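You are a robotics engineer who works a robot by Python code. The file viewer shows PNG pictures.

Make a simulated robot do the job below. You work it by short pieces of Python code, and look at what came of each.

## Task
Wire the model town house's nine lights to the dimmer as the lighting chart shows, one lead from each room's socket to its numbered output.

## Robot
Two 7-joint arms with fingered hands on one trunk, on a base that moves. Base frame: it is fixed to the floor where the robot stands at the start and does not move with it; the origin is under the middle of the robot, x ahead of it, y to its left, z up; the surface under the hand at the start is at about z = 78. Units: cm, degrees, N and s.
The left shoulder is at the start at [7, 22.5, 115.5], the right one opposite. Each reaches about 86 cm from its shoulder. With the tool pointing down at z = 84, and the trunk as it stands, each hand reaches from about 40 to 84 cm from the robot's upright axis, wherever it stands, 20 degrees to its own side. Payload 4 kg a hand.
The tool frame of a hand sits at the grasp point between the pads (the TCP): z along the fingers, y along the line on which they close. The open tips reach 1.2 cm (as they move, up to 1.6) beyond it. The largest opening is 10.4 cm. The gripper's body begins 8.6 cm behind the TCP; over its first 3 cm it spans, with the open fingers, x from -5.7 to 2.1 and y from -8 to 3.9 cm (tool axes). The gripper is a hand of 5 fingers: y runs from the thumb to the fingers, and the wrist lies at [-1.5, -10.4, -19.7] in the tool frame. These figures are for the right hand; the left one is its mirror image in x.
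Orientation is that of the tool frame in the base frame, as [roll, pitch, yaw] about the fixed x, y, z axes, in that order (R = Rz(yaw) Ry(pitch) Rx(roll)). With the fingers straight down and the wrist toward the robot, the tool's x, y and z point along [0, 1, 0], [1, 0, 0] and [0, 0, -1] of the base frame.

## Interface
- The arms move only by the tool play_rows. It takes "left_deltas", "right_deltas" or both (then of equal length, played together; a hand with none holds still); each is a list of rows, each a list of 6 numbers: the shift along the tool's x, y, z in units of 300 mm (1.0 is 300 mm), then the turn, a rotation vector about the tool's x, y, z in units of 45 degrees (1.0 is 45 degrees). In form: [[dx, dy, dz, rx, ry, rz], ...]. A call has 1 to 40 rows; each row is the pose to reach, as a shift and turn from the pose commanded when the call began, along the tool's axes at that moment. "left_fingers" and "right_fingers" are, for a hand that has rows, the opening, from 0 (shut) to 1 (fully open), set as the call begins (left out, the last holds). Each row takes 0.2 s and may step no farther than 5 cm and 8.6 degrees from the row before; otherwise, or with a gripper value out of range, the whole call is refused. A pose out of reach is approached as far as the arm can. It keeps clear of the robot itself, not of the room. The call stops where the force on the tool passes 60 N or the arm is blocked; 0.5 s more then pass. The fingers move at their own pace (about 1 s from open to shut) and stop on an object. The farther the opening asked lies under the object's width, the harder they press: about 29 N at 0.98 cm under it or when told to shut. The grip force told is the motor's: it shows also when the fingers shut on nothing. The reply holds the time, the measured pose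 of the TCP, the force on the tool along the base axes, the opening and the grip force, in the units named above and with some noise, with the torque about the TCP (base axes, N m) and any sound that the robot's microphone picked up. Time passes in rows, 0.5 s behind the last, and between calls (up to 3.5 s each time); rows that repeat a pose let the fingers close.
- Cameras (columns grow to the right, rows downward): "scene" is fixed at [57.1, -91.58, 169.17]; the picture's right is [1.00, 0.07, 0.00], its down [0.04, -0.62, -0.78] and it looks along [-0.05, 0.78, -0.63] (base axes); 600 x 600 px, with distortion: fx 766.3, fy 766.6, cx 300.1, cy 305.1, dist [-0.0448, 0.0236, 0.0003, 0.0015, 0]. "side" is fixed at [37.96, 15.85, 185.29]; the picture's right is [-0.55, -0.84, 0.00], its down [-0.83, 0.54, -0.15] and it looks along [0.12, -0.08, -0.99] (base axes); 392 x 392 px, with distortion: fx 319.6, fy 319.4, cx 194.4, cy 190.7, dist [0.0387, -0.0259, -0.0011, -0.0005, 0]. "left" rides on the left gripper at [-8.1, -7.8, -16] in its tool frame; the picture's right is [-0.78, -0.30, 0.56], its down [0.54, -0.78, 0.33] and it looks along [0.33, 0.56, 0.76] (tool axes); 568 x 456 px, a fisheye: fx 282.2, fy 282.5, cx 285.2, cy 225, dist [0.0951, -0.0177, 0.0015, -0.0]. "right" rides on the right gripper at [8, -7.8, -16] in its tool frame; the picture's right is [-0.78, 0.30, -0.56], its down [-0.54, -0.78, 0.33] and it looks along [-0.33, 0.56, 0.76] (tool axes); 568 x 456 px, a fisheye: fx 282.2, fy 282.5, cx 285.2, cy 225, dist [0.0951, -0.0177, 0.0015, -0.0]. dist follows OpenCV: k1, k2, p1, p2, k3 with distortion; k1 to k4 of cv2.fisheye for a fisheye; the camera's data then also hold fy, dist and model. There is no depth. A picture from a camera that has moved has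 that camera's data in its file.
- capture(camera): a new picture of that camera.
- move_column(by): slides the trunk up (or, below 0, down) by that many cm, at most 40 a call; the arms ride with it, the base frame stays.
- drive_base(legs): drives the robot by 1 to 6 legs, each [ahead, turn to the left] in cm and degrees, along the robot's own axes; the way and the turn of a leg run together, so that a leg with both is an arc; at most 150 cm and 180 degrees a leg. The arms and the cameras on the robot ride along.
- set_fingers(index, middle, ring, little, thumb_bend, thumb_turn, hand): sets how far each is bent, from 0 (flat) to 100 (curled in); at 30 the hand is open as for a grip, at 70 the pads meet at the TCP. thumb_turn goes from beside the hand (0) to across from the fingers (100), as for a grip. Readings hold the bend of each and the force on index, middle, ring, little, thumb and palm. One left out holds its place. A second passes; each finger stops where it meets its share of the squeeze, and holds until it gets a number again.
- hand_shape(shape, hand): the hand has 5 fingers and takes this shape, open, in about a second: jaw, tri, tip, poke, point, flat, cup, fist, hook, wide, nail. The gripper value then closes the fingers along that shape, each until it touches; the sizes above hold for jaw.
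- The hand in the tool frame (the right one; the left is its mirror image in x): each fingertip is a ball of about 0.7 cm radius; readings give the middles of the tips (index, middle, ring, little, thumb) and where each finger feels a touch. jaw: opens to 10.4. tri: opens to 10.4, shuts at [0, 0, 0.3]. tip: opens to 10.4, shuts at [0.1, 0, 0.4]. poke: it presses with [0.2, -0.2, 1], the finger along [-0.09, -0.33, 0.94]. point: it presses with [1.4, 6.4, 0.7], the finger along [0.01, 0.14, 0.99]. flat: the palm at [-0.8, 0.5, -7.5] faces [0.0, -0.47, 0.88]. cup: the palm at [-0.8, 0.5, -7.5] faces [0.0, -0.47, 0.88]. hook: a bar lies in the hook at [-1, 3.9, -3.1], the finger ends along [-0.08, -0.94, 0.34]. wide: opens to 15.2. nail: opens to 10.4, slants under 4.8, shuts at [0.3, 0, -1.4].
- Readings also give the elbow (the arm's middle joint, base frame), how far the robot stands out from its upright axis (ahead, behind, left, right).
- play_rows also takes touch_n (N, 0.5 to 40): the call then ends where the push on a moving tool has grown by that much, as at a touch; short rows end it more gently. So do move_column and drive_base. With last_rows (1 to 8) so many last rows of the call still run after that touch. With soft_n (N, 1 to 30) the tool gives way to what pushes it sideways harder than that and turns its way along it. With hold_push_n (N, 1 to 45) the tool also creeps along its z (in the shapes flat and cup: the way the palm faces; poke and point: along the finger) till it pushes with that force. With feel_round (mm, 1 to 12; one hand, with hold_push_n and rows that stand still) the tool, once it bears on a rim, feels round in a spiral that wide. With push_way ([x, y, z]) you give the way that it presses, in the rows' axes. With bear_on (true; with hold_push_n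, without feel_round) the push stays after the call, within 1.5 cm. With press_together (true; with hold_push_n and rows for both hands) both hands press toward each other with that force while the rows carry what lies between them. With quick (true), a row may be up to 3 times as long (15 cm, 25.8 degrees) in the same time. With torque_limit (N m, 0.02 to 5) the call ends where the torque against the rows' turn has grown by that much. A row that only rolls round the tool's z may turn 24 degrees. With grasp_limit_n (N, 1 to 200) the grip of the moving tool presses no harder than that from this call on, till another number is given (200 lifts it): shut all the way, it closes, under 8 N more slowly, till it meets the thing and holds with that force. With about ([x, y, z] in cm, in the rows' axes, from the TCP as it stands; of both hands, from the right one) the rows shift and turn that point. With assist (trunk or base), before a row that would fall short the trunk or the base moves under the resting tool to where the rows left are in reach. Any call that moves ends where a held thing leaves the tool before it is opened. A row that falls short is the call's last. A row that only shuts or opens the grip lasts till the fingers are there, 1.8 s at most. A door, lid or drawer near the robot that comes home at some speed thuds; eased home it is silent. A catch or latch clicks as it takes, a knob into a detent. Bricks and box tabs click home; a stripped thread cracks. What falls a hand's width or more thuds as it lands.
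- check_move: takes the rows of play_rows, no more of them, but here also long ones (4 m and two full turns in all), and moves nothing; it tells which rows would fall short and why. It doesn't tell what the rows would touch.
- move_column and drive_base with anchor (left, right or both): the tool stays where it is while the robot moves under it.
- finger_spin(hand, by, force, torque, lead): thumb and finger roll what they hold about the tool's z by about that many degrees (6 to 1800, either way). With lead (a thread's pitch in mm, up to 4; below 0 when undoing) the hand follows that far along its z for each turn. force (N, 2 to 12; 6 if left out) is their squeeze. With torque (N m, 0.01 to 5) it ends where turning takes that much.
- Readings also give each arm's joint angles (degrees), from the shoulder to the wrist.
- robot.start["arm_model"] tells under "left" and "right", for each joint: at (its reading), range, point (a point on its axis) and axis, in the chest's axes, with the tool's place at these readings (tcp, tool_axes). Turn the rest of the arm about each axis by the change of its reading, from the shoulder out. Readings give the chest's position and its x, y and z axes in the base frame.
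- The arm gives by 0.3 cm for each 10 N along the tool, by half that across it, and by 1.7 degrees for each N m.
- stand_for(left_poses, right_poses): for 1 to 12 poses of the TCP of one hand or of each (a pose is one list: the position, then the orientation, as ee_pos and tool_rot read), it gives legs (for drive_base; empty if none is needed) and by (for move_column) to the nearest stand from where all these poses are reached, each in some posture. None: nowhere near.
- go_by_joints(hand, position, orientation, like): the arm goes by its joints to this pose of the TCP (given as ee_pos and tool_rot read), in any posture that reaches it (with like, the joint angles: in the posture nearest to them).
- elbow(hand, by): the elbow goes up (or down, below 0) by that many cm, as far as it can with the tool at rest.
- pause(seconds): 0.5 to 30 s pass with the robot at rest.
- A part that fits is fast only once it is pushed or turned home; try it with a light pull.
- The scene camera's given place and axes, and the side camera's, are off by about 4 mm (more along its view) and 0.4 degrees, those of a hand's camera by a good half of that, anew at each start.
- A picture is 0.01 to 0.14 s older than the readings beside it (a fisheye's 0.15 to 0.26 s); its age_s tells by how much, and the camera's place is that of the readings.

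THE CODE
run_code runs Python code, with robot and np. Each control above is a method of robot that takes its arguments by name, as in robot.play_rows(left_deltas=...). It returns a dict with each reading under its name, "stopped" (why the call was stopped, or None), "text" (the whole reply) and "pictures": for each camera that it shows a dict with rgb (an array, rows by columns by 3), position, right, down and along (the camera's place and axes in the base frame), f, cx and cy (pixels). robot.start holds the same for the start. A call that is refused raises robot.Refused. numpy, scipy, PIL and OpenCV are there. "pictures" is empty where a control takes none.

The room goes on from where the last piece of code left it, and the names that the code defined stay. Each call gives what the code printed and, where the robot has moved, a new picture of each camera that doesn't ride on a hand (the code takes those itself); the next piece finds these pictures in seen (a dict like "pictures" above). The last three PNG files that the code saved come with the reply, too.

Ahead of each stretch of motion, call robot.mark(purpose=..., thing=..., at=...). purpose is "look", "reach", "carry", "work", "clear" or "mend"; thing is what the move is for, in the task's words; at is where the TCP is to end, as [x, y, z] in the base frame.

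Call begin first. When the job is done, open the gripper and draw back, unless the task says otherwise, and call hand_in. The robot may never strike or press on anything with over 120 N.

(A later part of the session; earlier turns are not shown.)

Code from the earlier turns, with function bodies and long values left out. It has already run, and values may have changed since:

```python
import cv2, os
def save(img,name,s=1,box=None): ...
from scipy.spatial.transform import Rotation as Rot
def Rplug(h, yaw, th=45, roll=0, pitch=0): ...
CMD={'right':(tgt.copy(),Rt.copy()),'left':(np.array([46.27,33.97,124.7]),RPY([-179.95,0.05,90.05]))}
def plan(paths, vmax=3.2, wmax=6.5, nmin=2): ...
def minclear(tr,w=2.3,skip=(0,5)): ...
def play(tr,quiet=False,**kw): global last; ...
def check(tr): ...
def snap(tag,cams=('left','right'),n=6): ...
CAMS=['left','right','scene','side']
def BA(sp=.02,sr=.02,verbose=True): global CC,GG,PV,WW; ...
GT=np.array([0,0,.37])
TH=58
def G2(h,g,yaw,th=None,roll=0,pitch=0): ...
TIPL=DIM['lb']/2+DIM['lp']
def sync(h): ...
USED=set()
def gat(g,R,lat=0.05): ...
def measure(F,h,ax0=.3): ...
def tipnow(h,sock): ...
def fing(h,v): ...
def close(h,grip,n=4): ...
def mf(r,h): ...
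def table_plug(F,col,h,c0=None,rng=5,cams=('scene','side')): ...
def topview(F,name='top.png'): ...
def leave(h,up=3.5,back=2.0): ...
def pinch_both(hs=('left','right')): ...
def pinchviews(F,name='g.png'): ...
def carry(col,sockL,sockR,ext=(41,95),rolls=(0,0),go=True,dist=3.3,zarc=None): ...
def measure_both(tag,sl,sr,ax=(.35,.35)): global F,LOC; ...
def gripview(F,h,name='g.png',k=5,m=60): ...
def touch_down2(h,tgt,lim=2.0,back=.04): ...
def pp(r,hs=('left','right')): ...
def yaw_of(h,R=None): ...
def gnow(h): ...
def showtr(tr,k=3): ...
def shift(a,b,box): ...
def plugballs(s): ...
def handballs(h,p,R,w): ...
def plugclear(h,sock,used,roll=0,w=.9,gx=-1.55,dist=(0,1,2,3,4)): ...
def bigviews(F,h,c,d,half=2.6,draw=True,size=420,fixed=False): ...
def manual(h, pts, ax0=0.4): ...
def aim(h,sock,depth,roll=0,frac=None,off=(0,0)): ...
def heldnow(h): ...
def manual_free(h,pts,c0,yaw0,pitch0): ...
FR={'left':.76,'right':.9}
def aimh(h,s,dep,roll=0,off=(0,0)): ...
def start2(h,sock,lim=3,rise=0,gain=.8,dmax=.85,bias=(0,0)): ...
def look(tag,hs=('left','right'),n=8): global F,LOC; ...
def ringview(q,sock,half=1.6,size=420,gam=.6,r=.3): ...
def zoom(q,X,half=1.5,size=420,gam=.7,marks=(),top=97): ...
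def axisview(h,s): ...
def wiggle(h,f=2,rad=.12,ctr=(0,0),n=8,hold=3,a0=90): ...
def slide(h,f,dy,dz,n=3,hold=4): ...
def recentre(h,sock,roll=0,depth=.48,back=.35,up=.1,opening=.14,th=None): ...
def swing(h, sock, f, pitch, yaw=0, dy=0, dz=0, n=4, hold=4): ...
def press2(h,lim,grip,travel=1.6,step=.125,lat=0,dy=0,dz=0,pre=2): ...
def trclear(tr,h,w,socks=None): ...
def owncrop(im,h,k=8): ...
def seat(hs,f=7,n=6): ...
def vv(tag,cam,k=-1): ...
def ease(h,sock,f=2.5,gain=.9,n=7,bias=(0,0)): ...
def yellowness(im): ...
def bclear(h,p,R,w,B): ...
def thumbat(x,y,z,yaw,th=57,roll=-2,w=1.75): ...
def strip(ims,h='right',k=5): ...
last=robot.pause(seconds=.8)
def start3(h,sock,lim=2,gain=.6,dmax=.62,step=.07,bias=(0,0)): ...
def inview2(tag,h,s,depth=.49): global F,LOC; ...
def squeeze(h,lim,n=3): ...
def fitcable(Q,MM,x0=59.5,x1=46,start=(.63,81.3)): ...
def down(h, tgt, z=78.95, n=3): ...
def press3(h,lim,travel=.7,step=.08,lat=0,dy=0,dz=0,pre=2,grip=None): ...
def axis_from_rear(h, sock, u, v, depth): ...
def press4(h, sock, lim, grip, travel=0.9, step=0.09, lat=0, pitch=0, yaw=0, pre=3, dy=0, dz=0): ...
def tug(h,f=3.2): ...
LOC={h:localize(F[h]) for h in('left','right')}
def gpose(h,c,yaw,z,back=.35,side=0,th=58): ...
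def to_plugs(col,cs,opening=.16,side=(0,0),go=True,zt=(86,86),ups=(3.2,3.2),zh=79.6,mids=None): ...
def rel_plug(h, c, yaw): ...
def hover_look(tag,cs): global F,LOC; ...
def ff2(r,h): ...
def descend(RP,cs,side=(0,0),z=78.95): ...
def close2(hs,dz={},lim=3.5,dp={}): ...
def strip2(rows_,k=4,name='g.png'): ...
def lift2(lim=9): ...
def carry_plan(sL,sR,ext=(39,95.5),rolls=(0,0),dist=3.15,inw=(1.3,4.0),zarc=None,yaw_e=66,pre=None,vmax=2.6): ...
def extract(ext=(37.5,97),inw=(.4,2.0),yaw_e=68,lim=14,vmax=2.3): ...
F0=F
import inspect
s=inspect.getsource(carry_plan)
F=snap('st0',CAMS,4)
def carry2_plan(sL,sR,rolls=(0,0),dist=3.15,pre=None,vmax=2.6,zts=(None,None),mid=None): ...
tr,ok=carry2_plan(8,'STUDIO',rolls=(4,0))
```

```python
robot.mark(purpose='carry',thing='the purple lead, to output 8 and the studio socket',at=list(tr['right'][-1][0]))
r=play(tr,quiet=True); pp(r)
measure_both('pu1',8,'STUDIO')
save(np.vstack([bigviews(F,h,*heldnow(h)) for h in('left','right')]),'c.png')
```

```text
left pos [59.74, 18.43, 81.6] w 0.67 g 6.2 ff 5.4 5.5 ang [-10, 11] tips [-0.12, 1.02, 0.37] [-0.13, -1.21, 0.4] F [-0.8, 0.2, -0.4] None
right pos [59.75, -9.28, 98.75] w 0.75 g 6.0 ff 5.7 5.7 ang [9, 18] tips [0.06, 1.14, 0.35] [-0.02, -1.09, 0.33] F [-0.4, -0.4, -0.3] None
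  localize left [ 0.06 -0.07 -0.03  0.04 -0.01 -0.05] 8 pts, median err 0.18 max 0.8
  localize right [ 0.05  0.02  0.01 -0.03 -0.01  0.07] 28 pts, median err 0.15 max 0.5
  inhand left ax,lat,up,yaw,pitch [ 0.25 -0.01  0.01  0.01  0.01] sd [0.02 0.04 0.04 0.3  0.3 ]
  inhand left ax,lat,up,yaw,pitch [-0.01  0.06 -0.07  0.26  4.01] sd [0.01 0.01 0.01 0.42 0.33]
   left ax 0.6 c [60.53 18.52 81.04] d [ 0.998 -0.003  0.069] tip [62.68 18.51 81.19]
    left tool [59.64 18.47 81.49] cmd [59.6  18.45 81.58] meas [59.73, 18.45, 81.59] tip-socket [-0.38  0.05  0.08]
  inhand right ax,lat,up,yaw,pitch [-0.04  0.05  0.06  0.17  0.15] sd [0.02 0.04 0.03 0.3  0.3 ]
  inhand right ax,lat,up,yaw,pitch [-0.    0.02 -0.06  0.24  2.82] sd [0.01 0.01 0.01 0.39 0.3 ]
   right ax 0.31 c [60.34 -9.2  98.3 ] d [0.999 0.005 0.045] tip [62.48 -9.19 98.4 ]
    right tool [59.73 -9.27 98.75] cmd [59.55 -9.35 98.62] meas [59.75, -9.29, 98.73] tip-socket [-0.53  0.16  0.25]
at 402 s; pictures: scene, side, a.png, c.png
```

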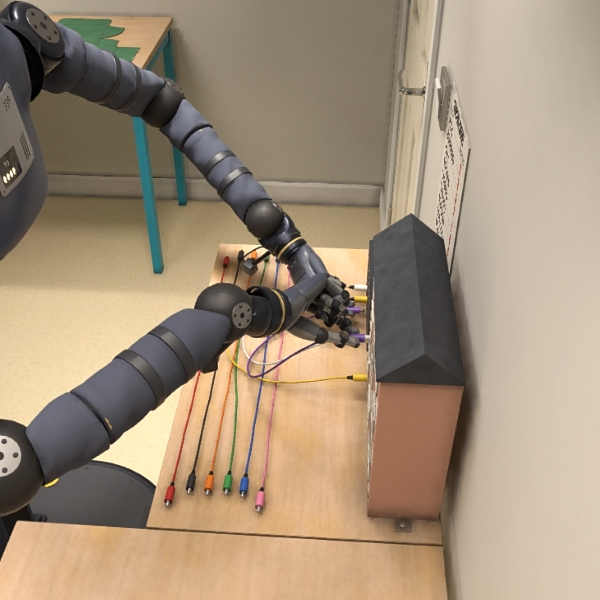

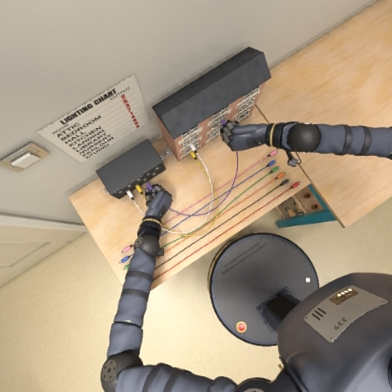

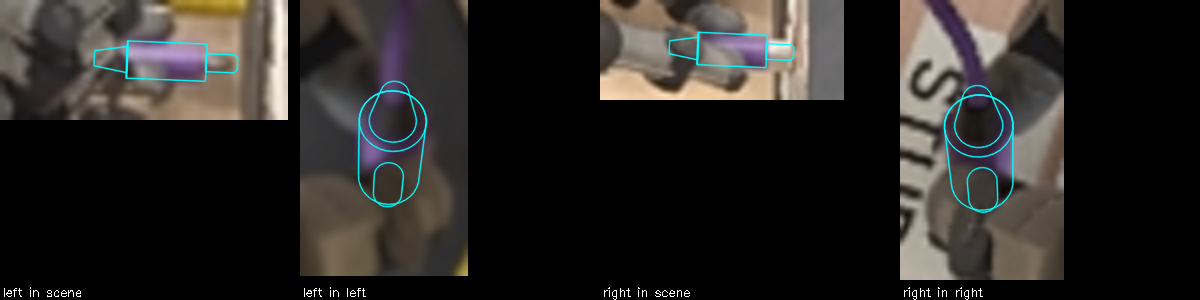

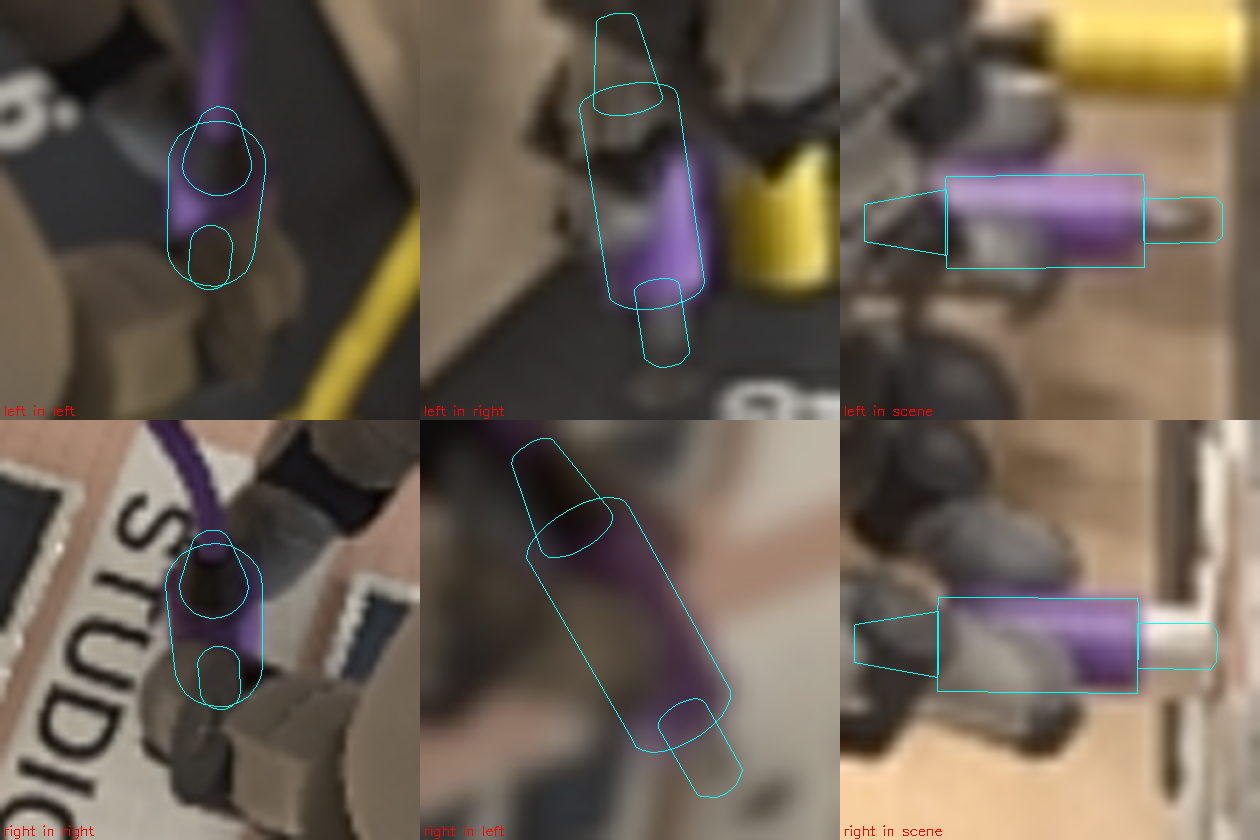

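```python
FR['left']=1.0; FR['right']=1.0
robot.mark(purpose='carry',thing='the purple lead: pins to output 8 and the studio socket',at=list(aimh('right','STUDIO',-.22)[0]))
W={'left':[aimh('left',8,-.22,4)],'right':[aimh('right','STUDIO',-.22,0)]}
tr=plan(W,vmax=.5,wmax=2.5,nmin=3)
for h in tr: tr[h].append(tr[h][-1])
r=play(tr,quiet=True); pp(r)
look('pu2'); print(tipnow('left',8),tipnow('right','STUDIO'),[heldnow(h)[1].round(3) for h in('left','right')])
```

```text
left pos [59.89, 18.48, 81.53] w 0.67 g 6.4 ff 5.5 5.6 ang [0, 12] tips [-0.12, 1.02, 0.37] [-0.13, -1.21, 0.4] F [-0.5, -0.5, 0.0] None
right pos [59.97, -9.41, 98.44] w 0.75 g 6.1 ff 5.6 5.7 ang [-1, 12] tips [0.06, 1.14, 0.35] [-0.02, -1.09, 0.33] F [0.1, -0.1, 0.5] None
[-0.13  0.03 -0.13] [-0.31 -0.08 -0.19] [array([1.   , 0.006, 0.   ]), array([ 1.   , -0.004, -0.001])]
at 405 s; pictures: scene, side, c.png
```

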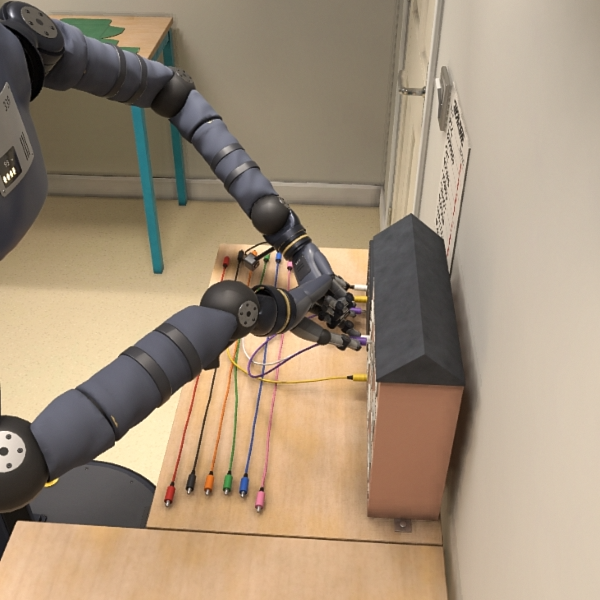

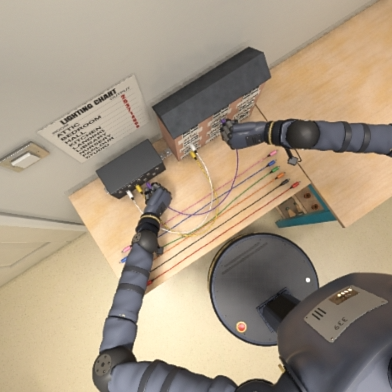

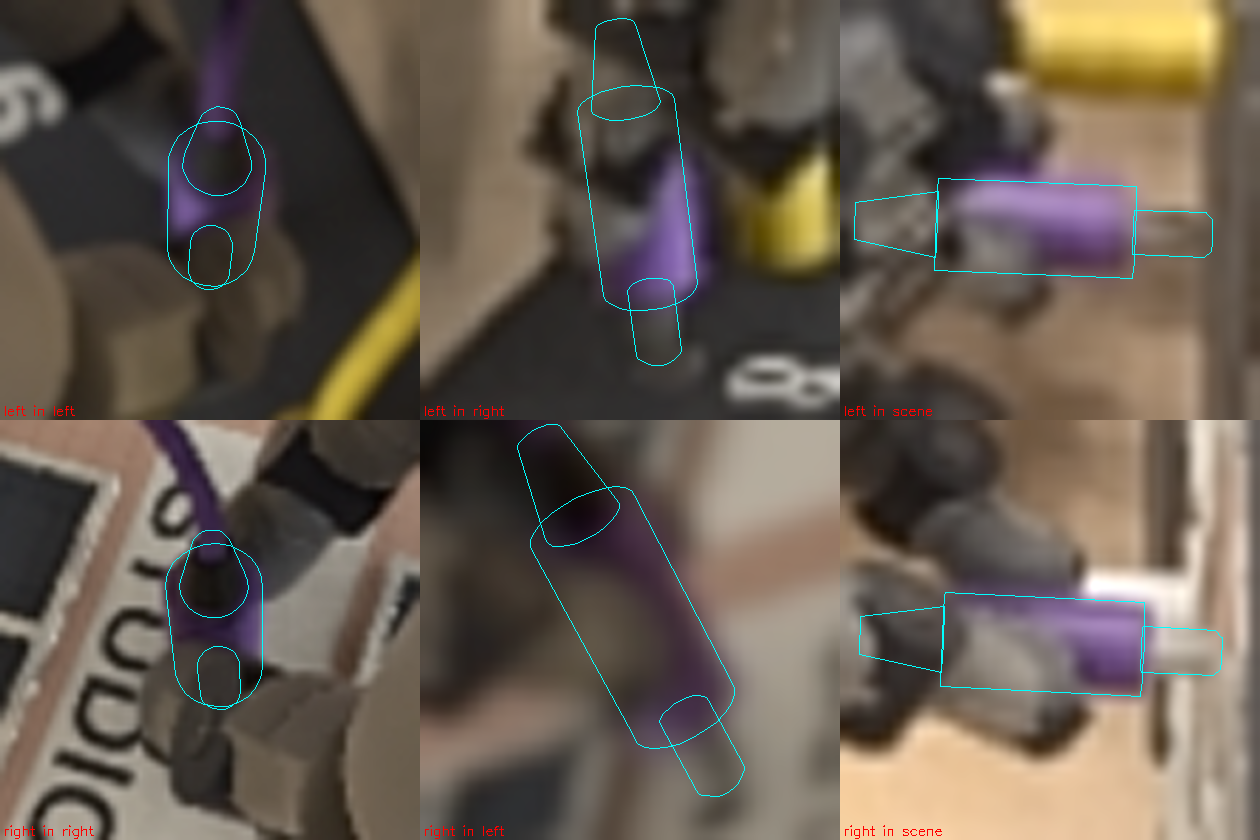

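```python
robot.mark(purpose='work',thing='push the purple plug into output 8',at=list(CMD['left'][0]+[1.1,0,0]))
print(start3('left',8,lim=3.4,gain=.5,dmax=.72,step=.08))
inview2('pu3','left',8,.3)
```

```text
left start: row depth 0.72 depth by reading 0.49 moved [ 0.62 -0.13 -0.02] F [-0.8, 0.0, 0.0] ff 12.4 12.1 tips [-0.07, 0.84, 0.38] [0.05, -1.08, 0.3]  the force on the tool changed by as much as 
(np.float64(0.72), np.float64(0.48999999999999744))
left pos [60.51, 18.37, 81.47] w 0.8 g 5.6 ff 6.1 5.6 ang [3, 13] tips [-0.11, 1.08, 0.43] [-0.04, -1.16, 0.25] F [-0.65, -0.89, 0.22] None
tip by rigid model [ 0.37 -0.11 -0.07]
at 408 s; pictures: scene, side, c.png
```

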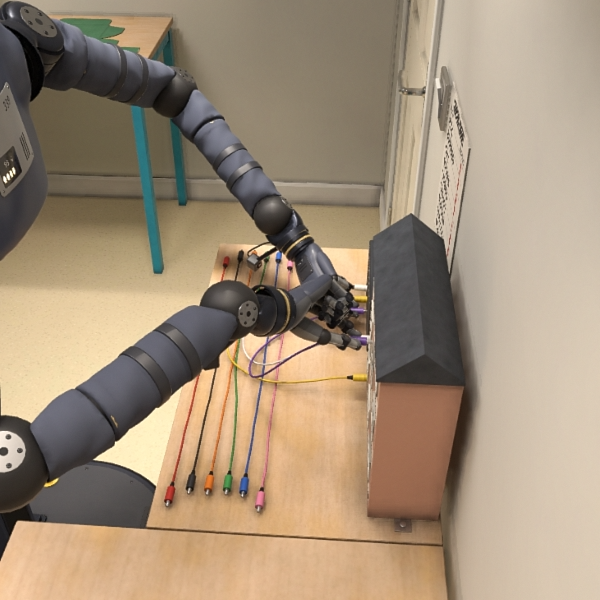

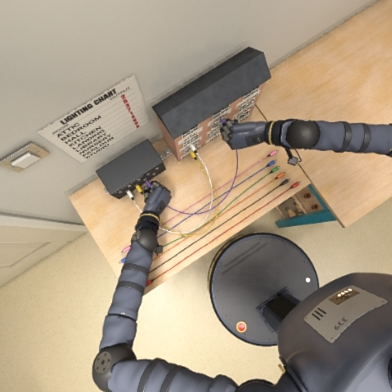

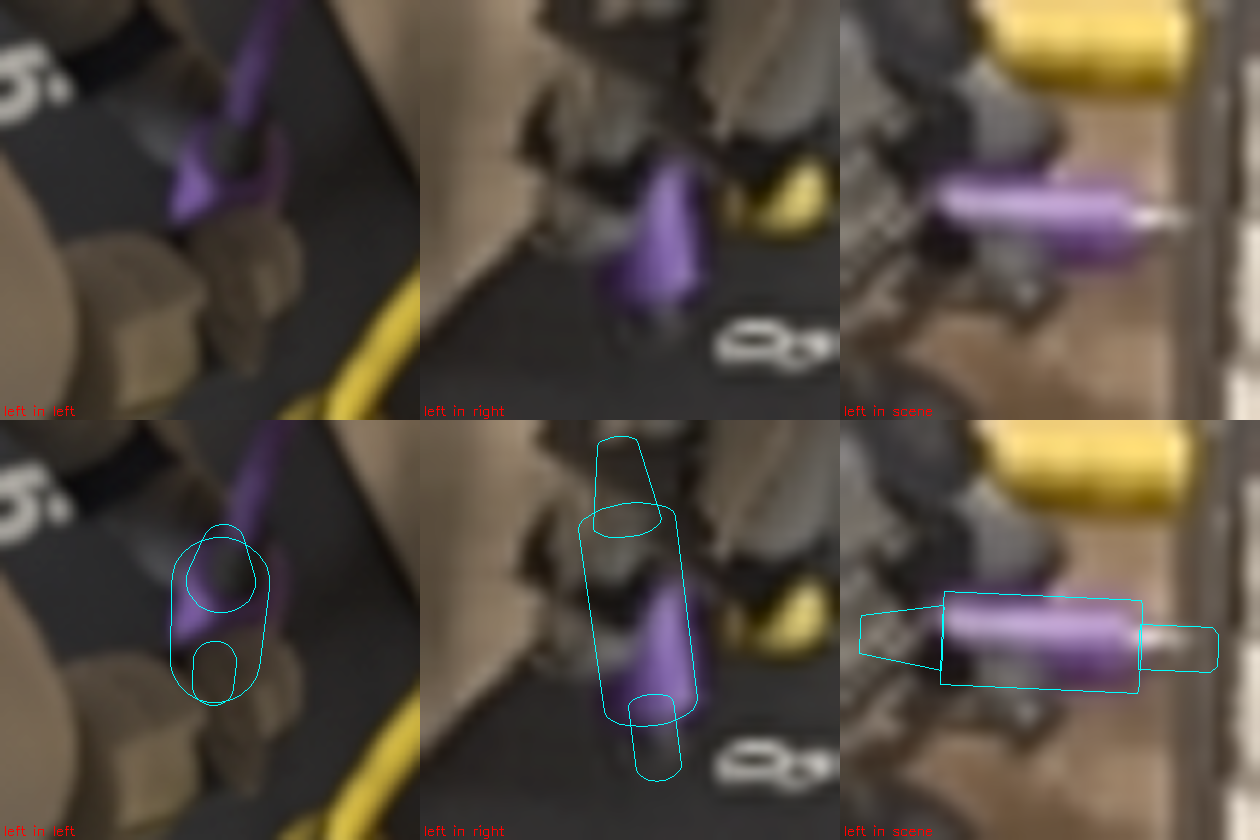

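```python
def reopen(h,low=.24,op=.145,fw=0.0):
    p,R=CMD[h]
    tr={h:[(p,R),(p,R),(p+[fw*.5,0,-low*.5],R),(p+[fw,0,-low],R),(p+[fw,0,-low],R)]}
    r=play(tr,quiet=True,grasp_limit_n=5,**fing(h,op)); pp(r,[h]); return r
reopen('left')
inview2('pu4','left',8,.3)
```

```text
left pos [60.42, 18.46, 81.39] w 1.34 g 0.1 ff 0.0 0.0 ang None tips [0.01, 1.52, 0.37] [0.01, -1.67, 0.27] F [-0.1, -1.0, 0.0] None
left pos [60.43, 18.48, 81.39] w 1.34 g 0.0 ff 0.1 0.0 ang None tips [0.01, 1.52, 0.37] [0.01, -1.67, 0.27] F [-0.11, -0.25, 0.11] None
tip by rigid model [ 0.35  0.04 -0.36]
at 411 s; pictures: scene, side, c.png
```

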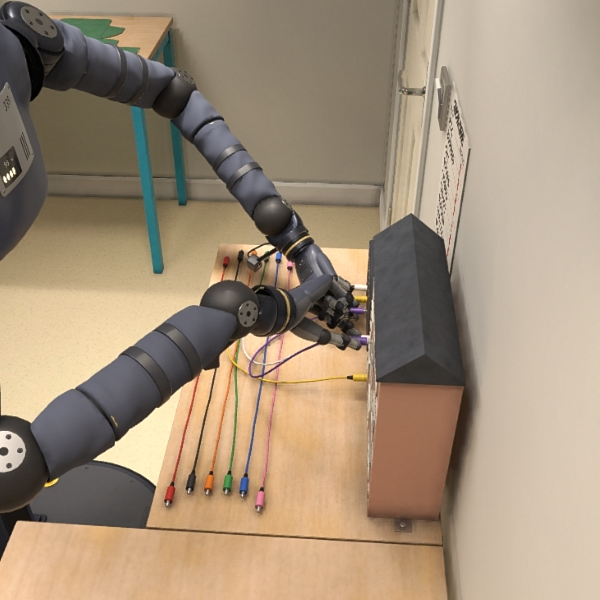

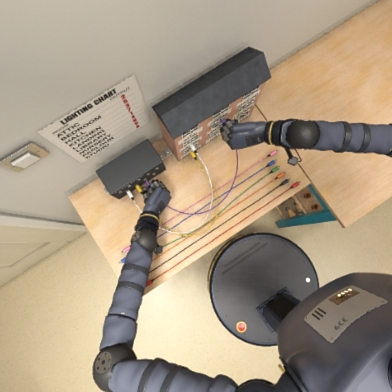

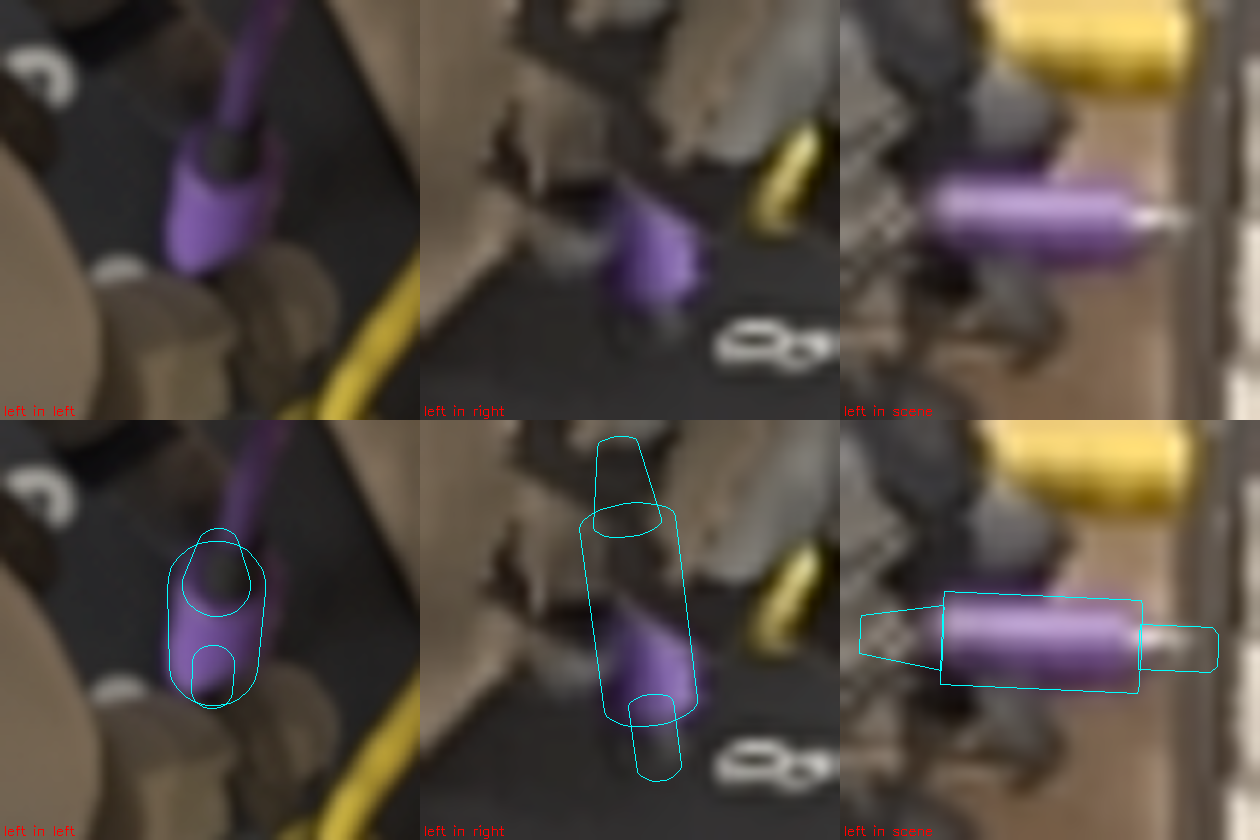

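```python
def regrip(h,s,u,v,depth,roll=0,th=None,lat=-.06,back=.33,up=.04):
    cP,dP=axis_from_rear(h,s,u,v,depth); sync(h)
    g=gat(cP-dP*back+[0,0,up],Rplug(h,0,TH if th is None else th,roll),lat); print('move',(g[0]-CMD[h][0]).round(2),'turn',np.degrees(Rot.from_matrix(CMD[h][1].T@g[1]).as_rotvec()).round(1))
    tr=plan({h:[g]},vmax=.4,wmax=2.5,nmin=2); tr[h].append(tr[h][-1]); play(tr,quiet=True)
    r=play({h:[CMD[h]]*5},grasp_limit_n=5,quiet=True,**fing(h,0.0)); pp(r,[h])
    return np.degrees([np.arcsin(dP[2]),np.arctan2(dP[1],dP[0])])
print(axis_from_rear('left',8,228,160,.3))
print(gnow('left'),LOC['left'][1]+LOC['left'][2]@GT, np.degrees(Rot.from_matrix(Rplug('left',0,TH,4).T@CMD['left'][1]).as_rotvec()))
```

```text
rear - axis [-0.01 -0.15] pitch,yaw [2.7 0.1]
(array([61.2092882 , 18.46064701, 81.01593411]), array([0.99889666, 0.00173613, 0.04693029]))
[60.79223769 18.41501875 81.22703825] [60.69838387 18.45767032 81.04261345] [ 0.21902059 -3.99779032 -0.13685925]
at 411 s; pictures: none, as the robot has not moved
```

```python
a=regrip('left',8,228,160,.3,roll=4)
r=press4('left',8,7,13,pitch=2.7,yaw=0,lat=.15)
inview2('pu5','left',8,.5)
```

```text
rear - axis [-0.01 -0.15] pitch,yaw [2.7 0.1]
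move [ 0.17 -0.05 -0.03] turn [-0.4  4.   0.2]
left pos [60.59, 18.5, 81.47] w 0.45 g 5.1 ff 5.5 4.7 ang [-3, 18] tips [-0.16, 1.13, 0.42] [-0.03, -1.1, 0.23] F [-0.1, -0.08, 0.15] None
left press: moved [0.19 0.01 0.13] F [-3.3, 0.6, 1.4] g 13.8 ff 12.7 12.9 ang [17, 28] tips [-0.1, 0.96, 0.4] [0.01, -1.02, 0.24] ['stopped in row 9 (left hand): the force on the tool changed by as much']
left pos [60.78, 18.5, 81.6] w 0.41 g 13.1 ff 12.6 12.9 ang [15, 28] tips [-0.1, 0.96, 0.4] [0.01, -1.02, 0.24] F [-2.84, -0.2, 0.07] None
tip by rigid model [ 0.7  -0.02 -0.05]
at 416 s; pictures: scene, side, c.png
```

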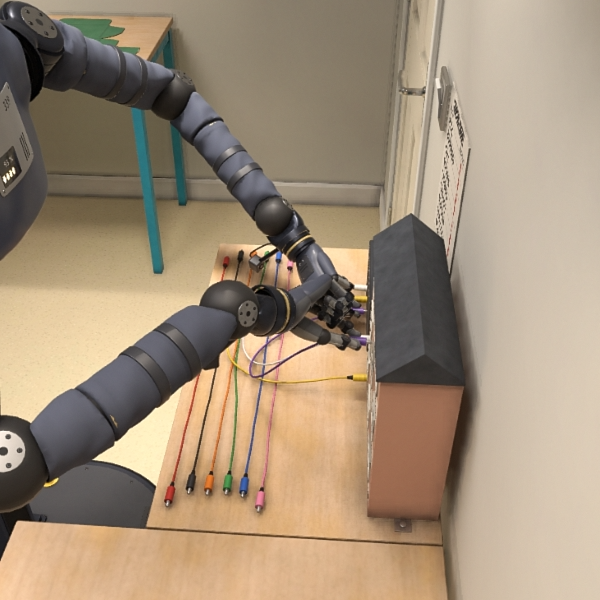

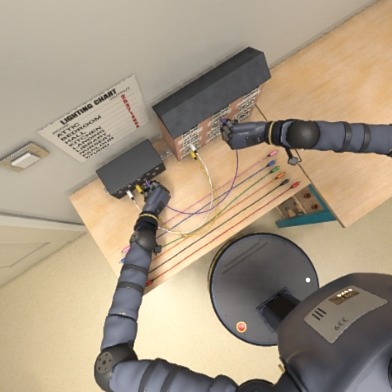

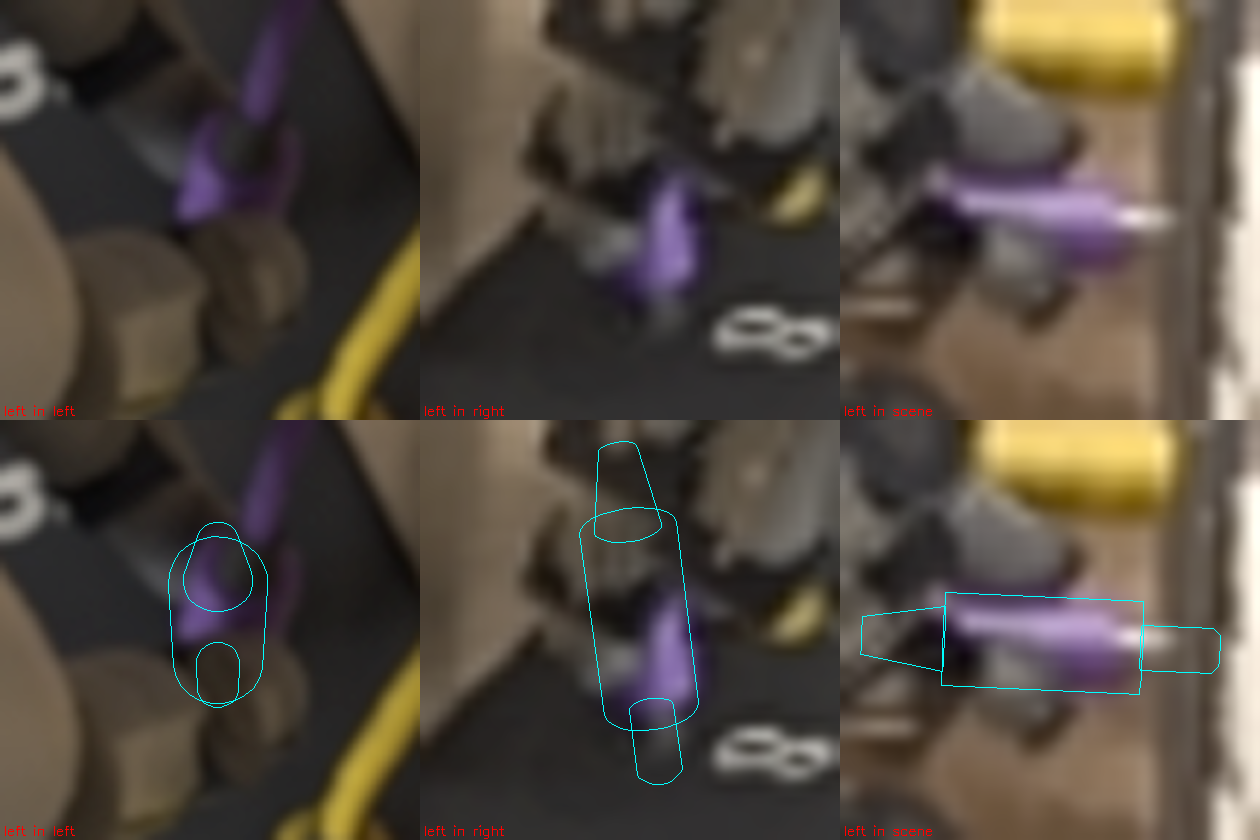

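```python
print(axis_from_rear('left',8,245,156,.29))
q,pt,Rt=LOC['left']; tips=np.array(F['left']['tips'])
print('tool',pt.round(2),'cmd',CMD['left'][0].round(2),'G',(pt+Rt@GT).round(2),'GT',GT)
print('tips world',(pt+Rt@tips[0]).round(2),(pt+Rt@tips[4]).round(2))
print(np.degrees(Rot.from_matrix(Rplug('left',0,TH,4).T@Rt).as_rotvec()).round(1))
print(last['text'])
```

```text
rear - axis [ 0.16 -0.27] pitch,yaw [ 4.9 -2.9]
(array([61.19469558, 18.56515713, 80.93836818]), array([ 0.99506948, -0.05064938,  0.08527238]))
tool [60.74 18.42 81.5 ] cmd [60.91 18.51 81.6 ] G [61.04 18.43 81.29] GT [0.   0.   0.37]
tips world [61.01 17.48 81.12] [60.94 19.44 81.43]
[-0.2 -2.6 -0.2]
t: 416.0
left_ee_pos: [60.78, 18.5, 81.6]
left_tool_rot: [-173.3, -55.3, -5.6]
left_wrist_force: [-2.6, -0.3, -0.3]
left_mean force: [-2.84, -0.2, 0.07]
left_torque: [0.05, -0.03, 0.0]
left_gripper_width: 0.41
left_gripper_force: 13.1
left_shape: tip
left_bend: [67.0, 100.0, 100.0, 100.0, 69.0, 100.0]
left_finger forces: [12.6, 0.0, 0.1, 0.0, 12.9, 0.0]
left_fingertips: [[-0.1, 0.96, 0.4], [0.79, -0.27, -5.84], [2.46, -0.45, -6.5], [3.75, -0.67, -6.99], [0.01, -1.02, 0.24]]
left_touch: [[-0.16, 0.64, 0.51], -, -, -, [-0.13, -0.55, 0.41]]
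left_joint angles: [45.3, 46.0, -83.3, 82.6, 9.8, -1.5, -19.3]
left_elbow: [24.43, 45.0, 110.51]
right_ee_pos: [59.94, -9.42, 98.47]
right_tool_rot: [179.9, 55.2, 179.6]
right_wrist_force: [0.1, 0.7, -0.1]
right_mean force: [-0.37, 0.12, -0.3]
right_torque: [0.03, 0.04, -0.01]
right_gripper_width: 0.61
right_gripper_force: 5.7
right_shape: tip
right_bend: [66.0, 100.0, 100.0, 100.0, 68.0, 100.0]
right_finger forces: [5.6, 0.0, 0.0, 0.0, 5.5, 0.0]
right_fingertips: [[0.11, 1.09, 0.36], [-0.84, -0.17, -5.97], [-2.53, -0.39, -6.49], [-3.73, -0.56, -6.91], [0.09, -0.94, 0.31]]
right_touch: [[0.15, 0.69, 0.36], -, -, -, [0.06, -0.51, 0.39]]
right_joint angles: [43.6, 43.6, -60.3, 107.7, 38.3, -33.4, -45.0]
right_elbow: [25.12, -44.17, 110.03]
trunk travel left (down, up): [-76.8, 17.2]
robot x, y, heading: [-0.21, 0.0, 0.1]
stands out: [62.4, 27.0, 51.9, 51.7]
chest position: [0.11, 0.0, 127.24]
chest axes: [[1.0, -0.0001, 0.0002], [0.0001, 1.0, 0.0], [-0.0002, 0.0, 1.0]]
at 416 s; pictures: none, as the robot has not moved
```

```python
robot.mark(purpose='mend',thing='take the tilted purple plug squarely at output 8',at=list(CMD['left'][0]+[-.1,0,-.4]))
CMD['left']=(CMD['left'][0]+[-.08,0,0],CMD['left'][1])
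reopen('left',low=.40)
inview2('pu6','left',8,.29)
q,pt,Rt=LOC['left']; tips=np.array(F['left']['tips']); print('tool',pt.round(2),'G',(pt+Rt@GT).round(2),'tips world',(pt+Rt@tips[0]).round(2),(pt+Rt@tips[4]).round(2))
```

```text
left pos [60.85, 18.51, 80.99] w 1.17 g 0.0 ff 0.0 0.0 ang None tips [-0.03, 1.39, 0.5] [0.01, -1.47, 0.36] F [-0.2, -0.4, 0.4] None
left pos [60.84, 18.49, 81.01] w 1.17 g 0.0 ff 0.0 0.1 ang None tips [-0.03, 1.39, 0.5] [0.01, -1.47, 0.36] F [0.26, -0.05, -0.36] None
tip by rigid model [ 0.73  0.01 -0.56]
tool [60.77 18.45 80.98] G [61.08 18.46 80.77] tips world [61.17 17.08 80.58] [61.08 19.93 80.88]
at 419 s; pictures: scene, side, c.png
```

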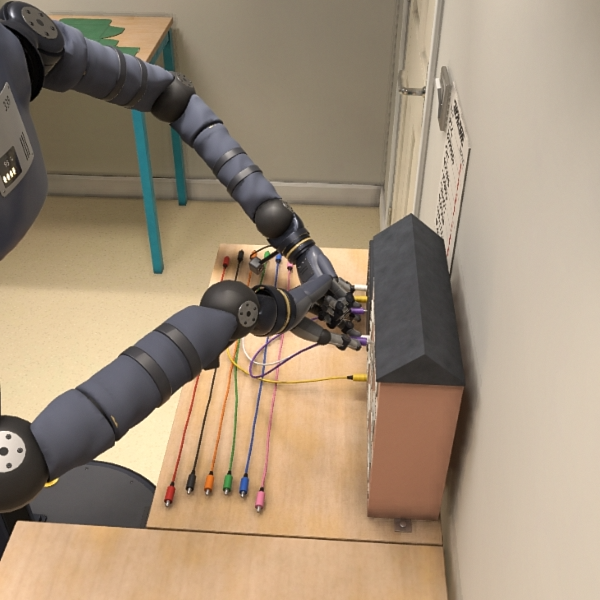

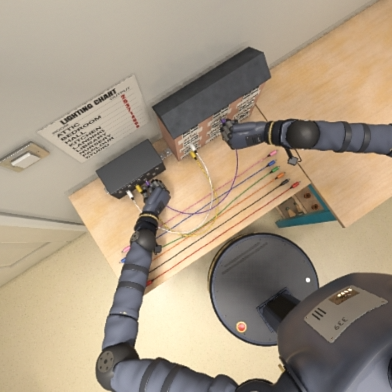

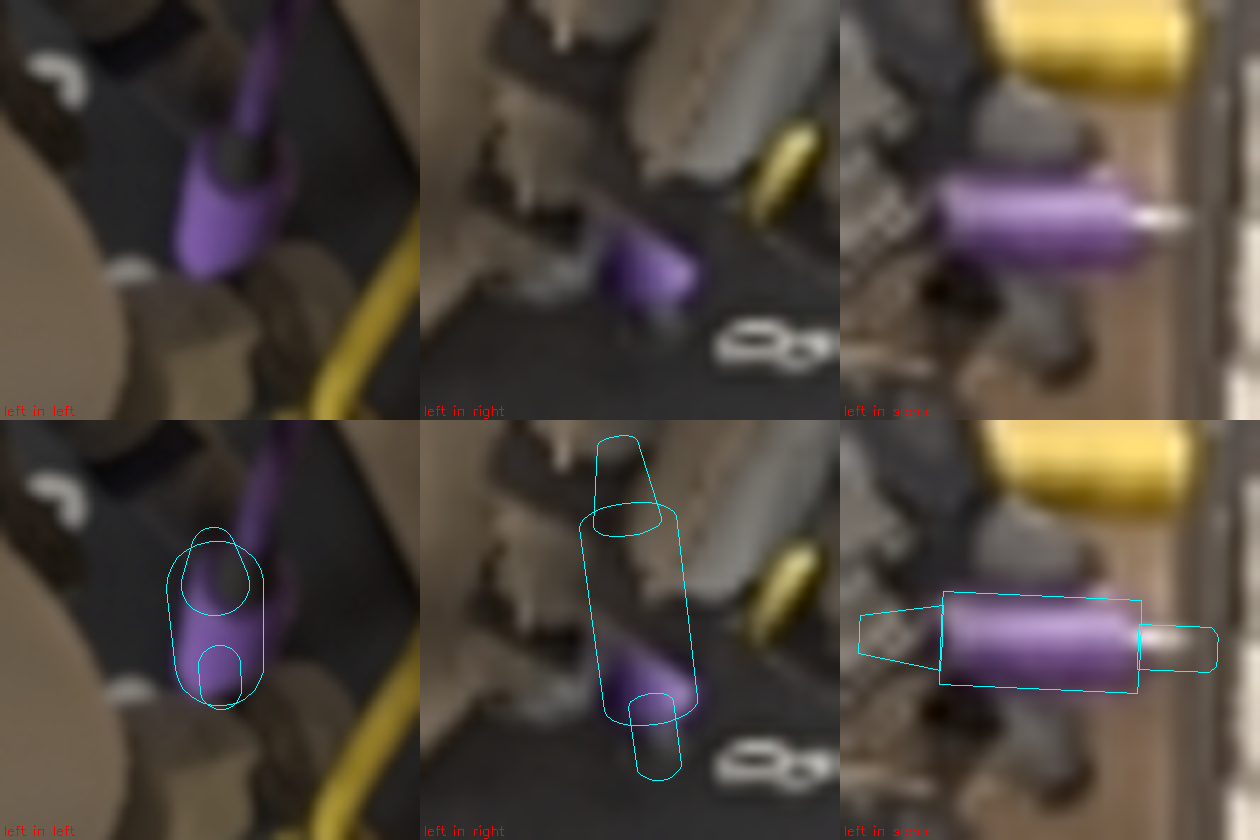

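```python
print(axis_from_rear('left',8,242,165,.29))
sync('left')
r=play({'left':[(CMD['left'][0]+[-.03,.02,0],CMD['left'][1])]*5},grasp_limit_n=5,quiet=True,**fing('left',0.0)); pp(r,['left'])
inview2('pu7','left',8,.29)
def tipsw(h):
    q,pt,Rt=LOC[h]; tips=np.array(F[h]['tips']); print('tool',pt.round(2),'cmd',CMD[h][0].round(2),'G',(pt+Rt@GT).round(2),'tips world',(pt+Rt@tips[0]).round(2),(pt+Rt@tips[4]).round(2),'mid',(pt+Rt@(tips[0]+tips[4])/2).round(2))
tipsw('left')
```

```text
rear - axis [ 0.13 -0.29] pitch,yaw [ 5.2 -2.3]
(array([61.19465455, 18.54234216, 80.92598735]), array([ 0.99503528, -0.03921549,  0.09147092]))
left pos [60.89, 18.49, 81.01] w 0.38 g 4.7 ff 5.2 5.6 ang [-14, -1] tips [-0.13, 0.97, 0.45] [-0.03, -1.23, 0.34] F [0.97, -0.02, 0.21] None
left pos [60.89, 18.49, 81.01] w 0.38 g 5.7 ff 5.1 5.4 ang [-12, 0] tips [-0.13, 0.97, 0.45] [-0.03, -1.23, 0.34] F [1.16, -0.1, 0.73] None
tip by rigid model [ 0.78 -0.   -0.55]
tool [60.82 18.44 80.99] cmd [60.74 18.47 80.98] G [61.12 18.45 80.78] tips world [61.11 17.49 80.56] [61.08 19.68 80.85] mid [61.1  18.59 80.71]
at 421 s; pictures: scene, side, c.png
```

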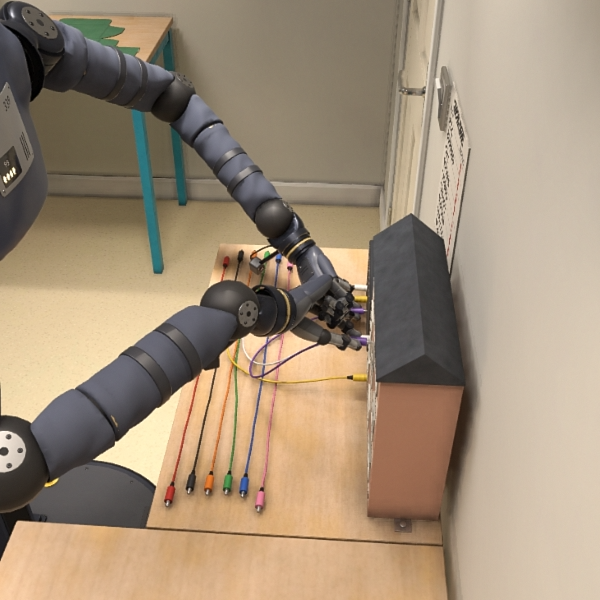

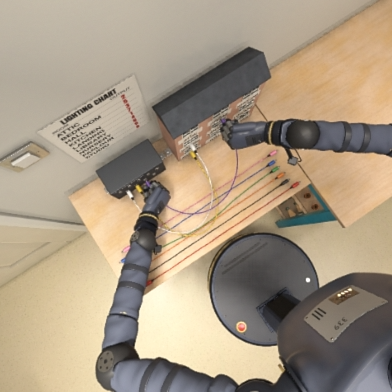

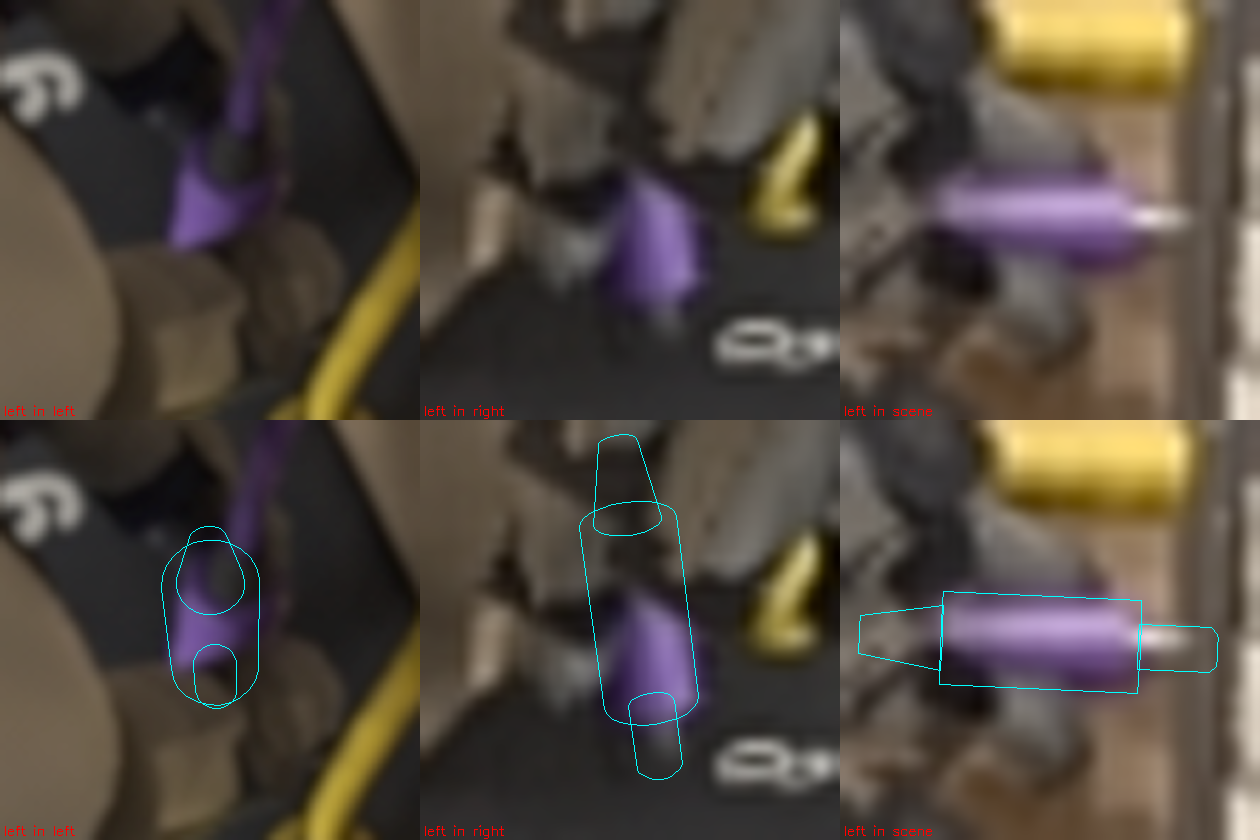

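```python
print(axis_from_rear('left',8,234,160,.29))
robot.mark(purpose='work',thing='push the purple plug into output 8',at=list(CMD['left'][0]+[.8,0,.2]))
r=press4('left',8,6,13,pitch=5,yaw=2.5,lat=.05,pre=4)
inview2('pu8','left',8,.5); tipsw('left')
```

```text
rear - axis [ 0.07 -0.27] pitch,yaw [ 4.9 -1.2]
(array([61.19597041, 18.50464918, 80.93824773]), array([ 0.99613183, -0.02036586,  0.08547871]))
left press: moved [ 0.58 -0.01  0.22] F [-2.1, 1.3, -3.5] g 12.9 ff 0.2 0.0 ang None tips [-0.17, 0.13, 0.12] [-0.21, -0.64, 0.11] ['stopped in row 14 (left hand): the force on the tool changed by as muc']
left pos [61.48, 18.48, 81.24] w 0.06 g 12.7 ff 0.2 0.0 ang None tips [-0.17, 0.13, 0.12] [-0.21, -0.64, 0.11] F [-2.04, 1.47, -2.73] None
tip by rigid model [ 1.38  0.06 -0.64]
tool [61.48 18.38 81.18] cmd [61.55 18.48 81.23] G [61.76 18.4  80.95] tips world [61.47 18.26 80.97] [61.41 19.03 81.  ] mid [61.44 18.65 80.98]
at 425 s; pictures: scene, side, c.png
```

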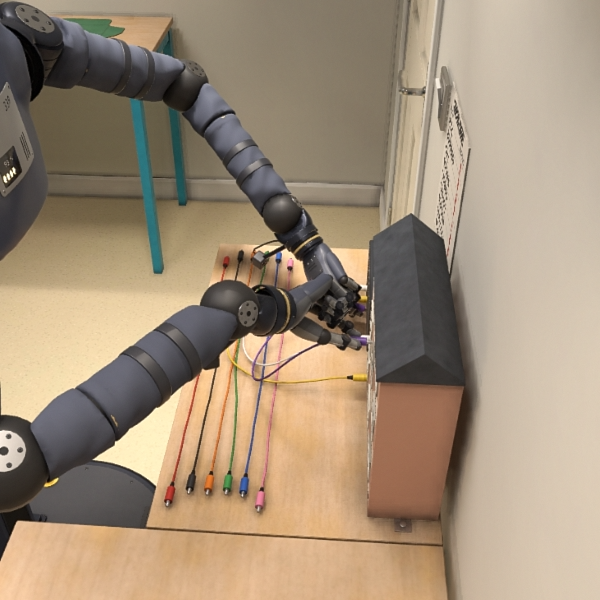

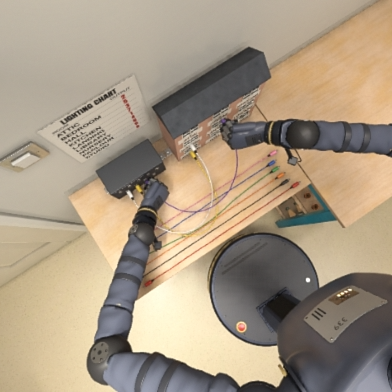

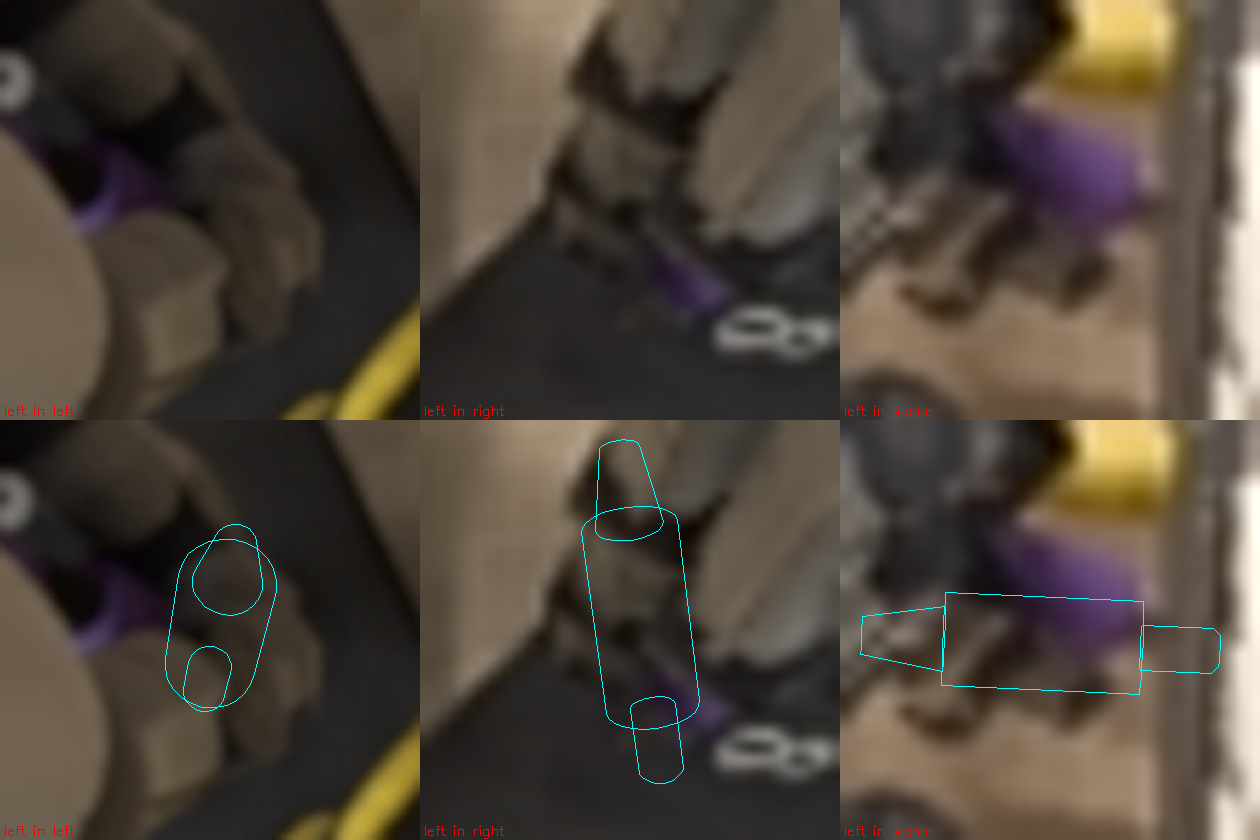

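```python
ims=[]
for t_,dep in((30,.3),(35,.2)):
    d=np.array([np.cos(np.radians(t_)),0,-np.sin(np.radians(t_))]); c=WW[8]+d*(dep-TIPL)
    ims.append(bigviews(F,'left',c,d,half=3.2))
ims.append(bigviews(F,'left',c,d,half=3.2,draw=False))
save(np.vstack(ims),'c.png')
save(np.hstack([F['left']['rgb'],F['right']['rgb']]),'b.png'); print(last['text'][:700])
```

```text
t: 424.5
left_ee_pos: [61.48, 18.48, 81.24]
left_tool_rot: [-173.6, -50.0, -3.2]
left_wrist_force: [-1.6, 0.7, -3.2]
left_mean force: [-2.04, 1.47, -2.73]
left_torque: [0.01, 0.02, 0.03]
left_gripper_width: 0.06
left_gripper_force: 12.7
left_shape: tip
left_bend: [72.0, 100.0, 100.0, 100.0, 70.0, 100.0]
left_finger forces: [0.2, 0.1, 0.0, 0.1, 0.0, 0.1]
left_fingertips: [[-0.17, 0.13, 0.12], [0.92, -0.19, -5.93], [2.48, -0.43, -6.65], [3.65, -0.52, -7.14], [-0.21, -0.64, 0.11]]
left_joint angles: [53.8, 44.6, -93.2, 81.4, 16.1, -3.8, -15.0]
left_elbow: [27.27, 44.31, 112.37]
right_ee_pos: [59.98, -9.38, 98.45]
right_tool_rot: [179.9, 55.2, 179.6]
right_wrist_force: [0.4, 0.4, 0.0]
right_mean
at 425 s; pictures: c.png, b.png
```

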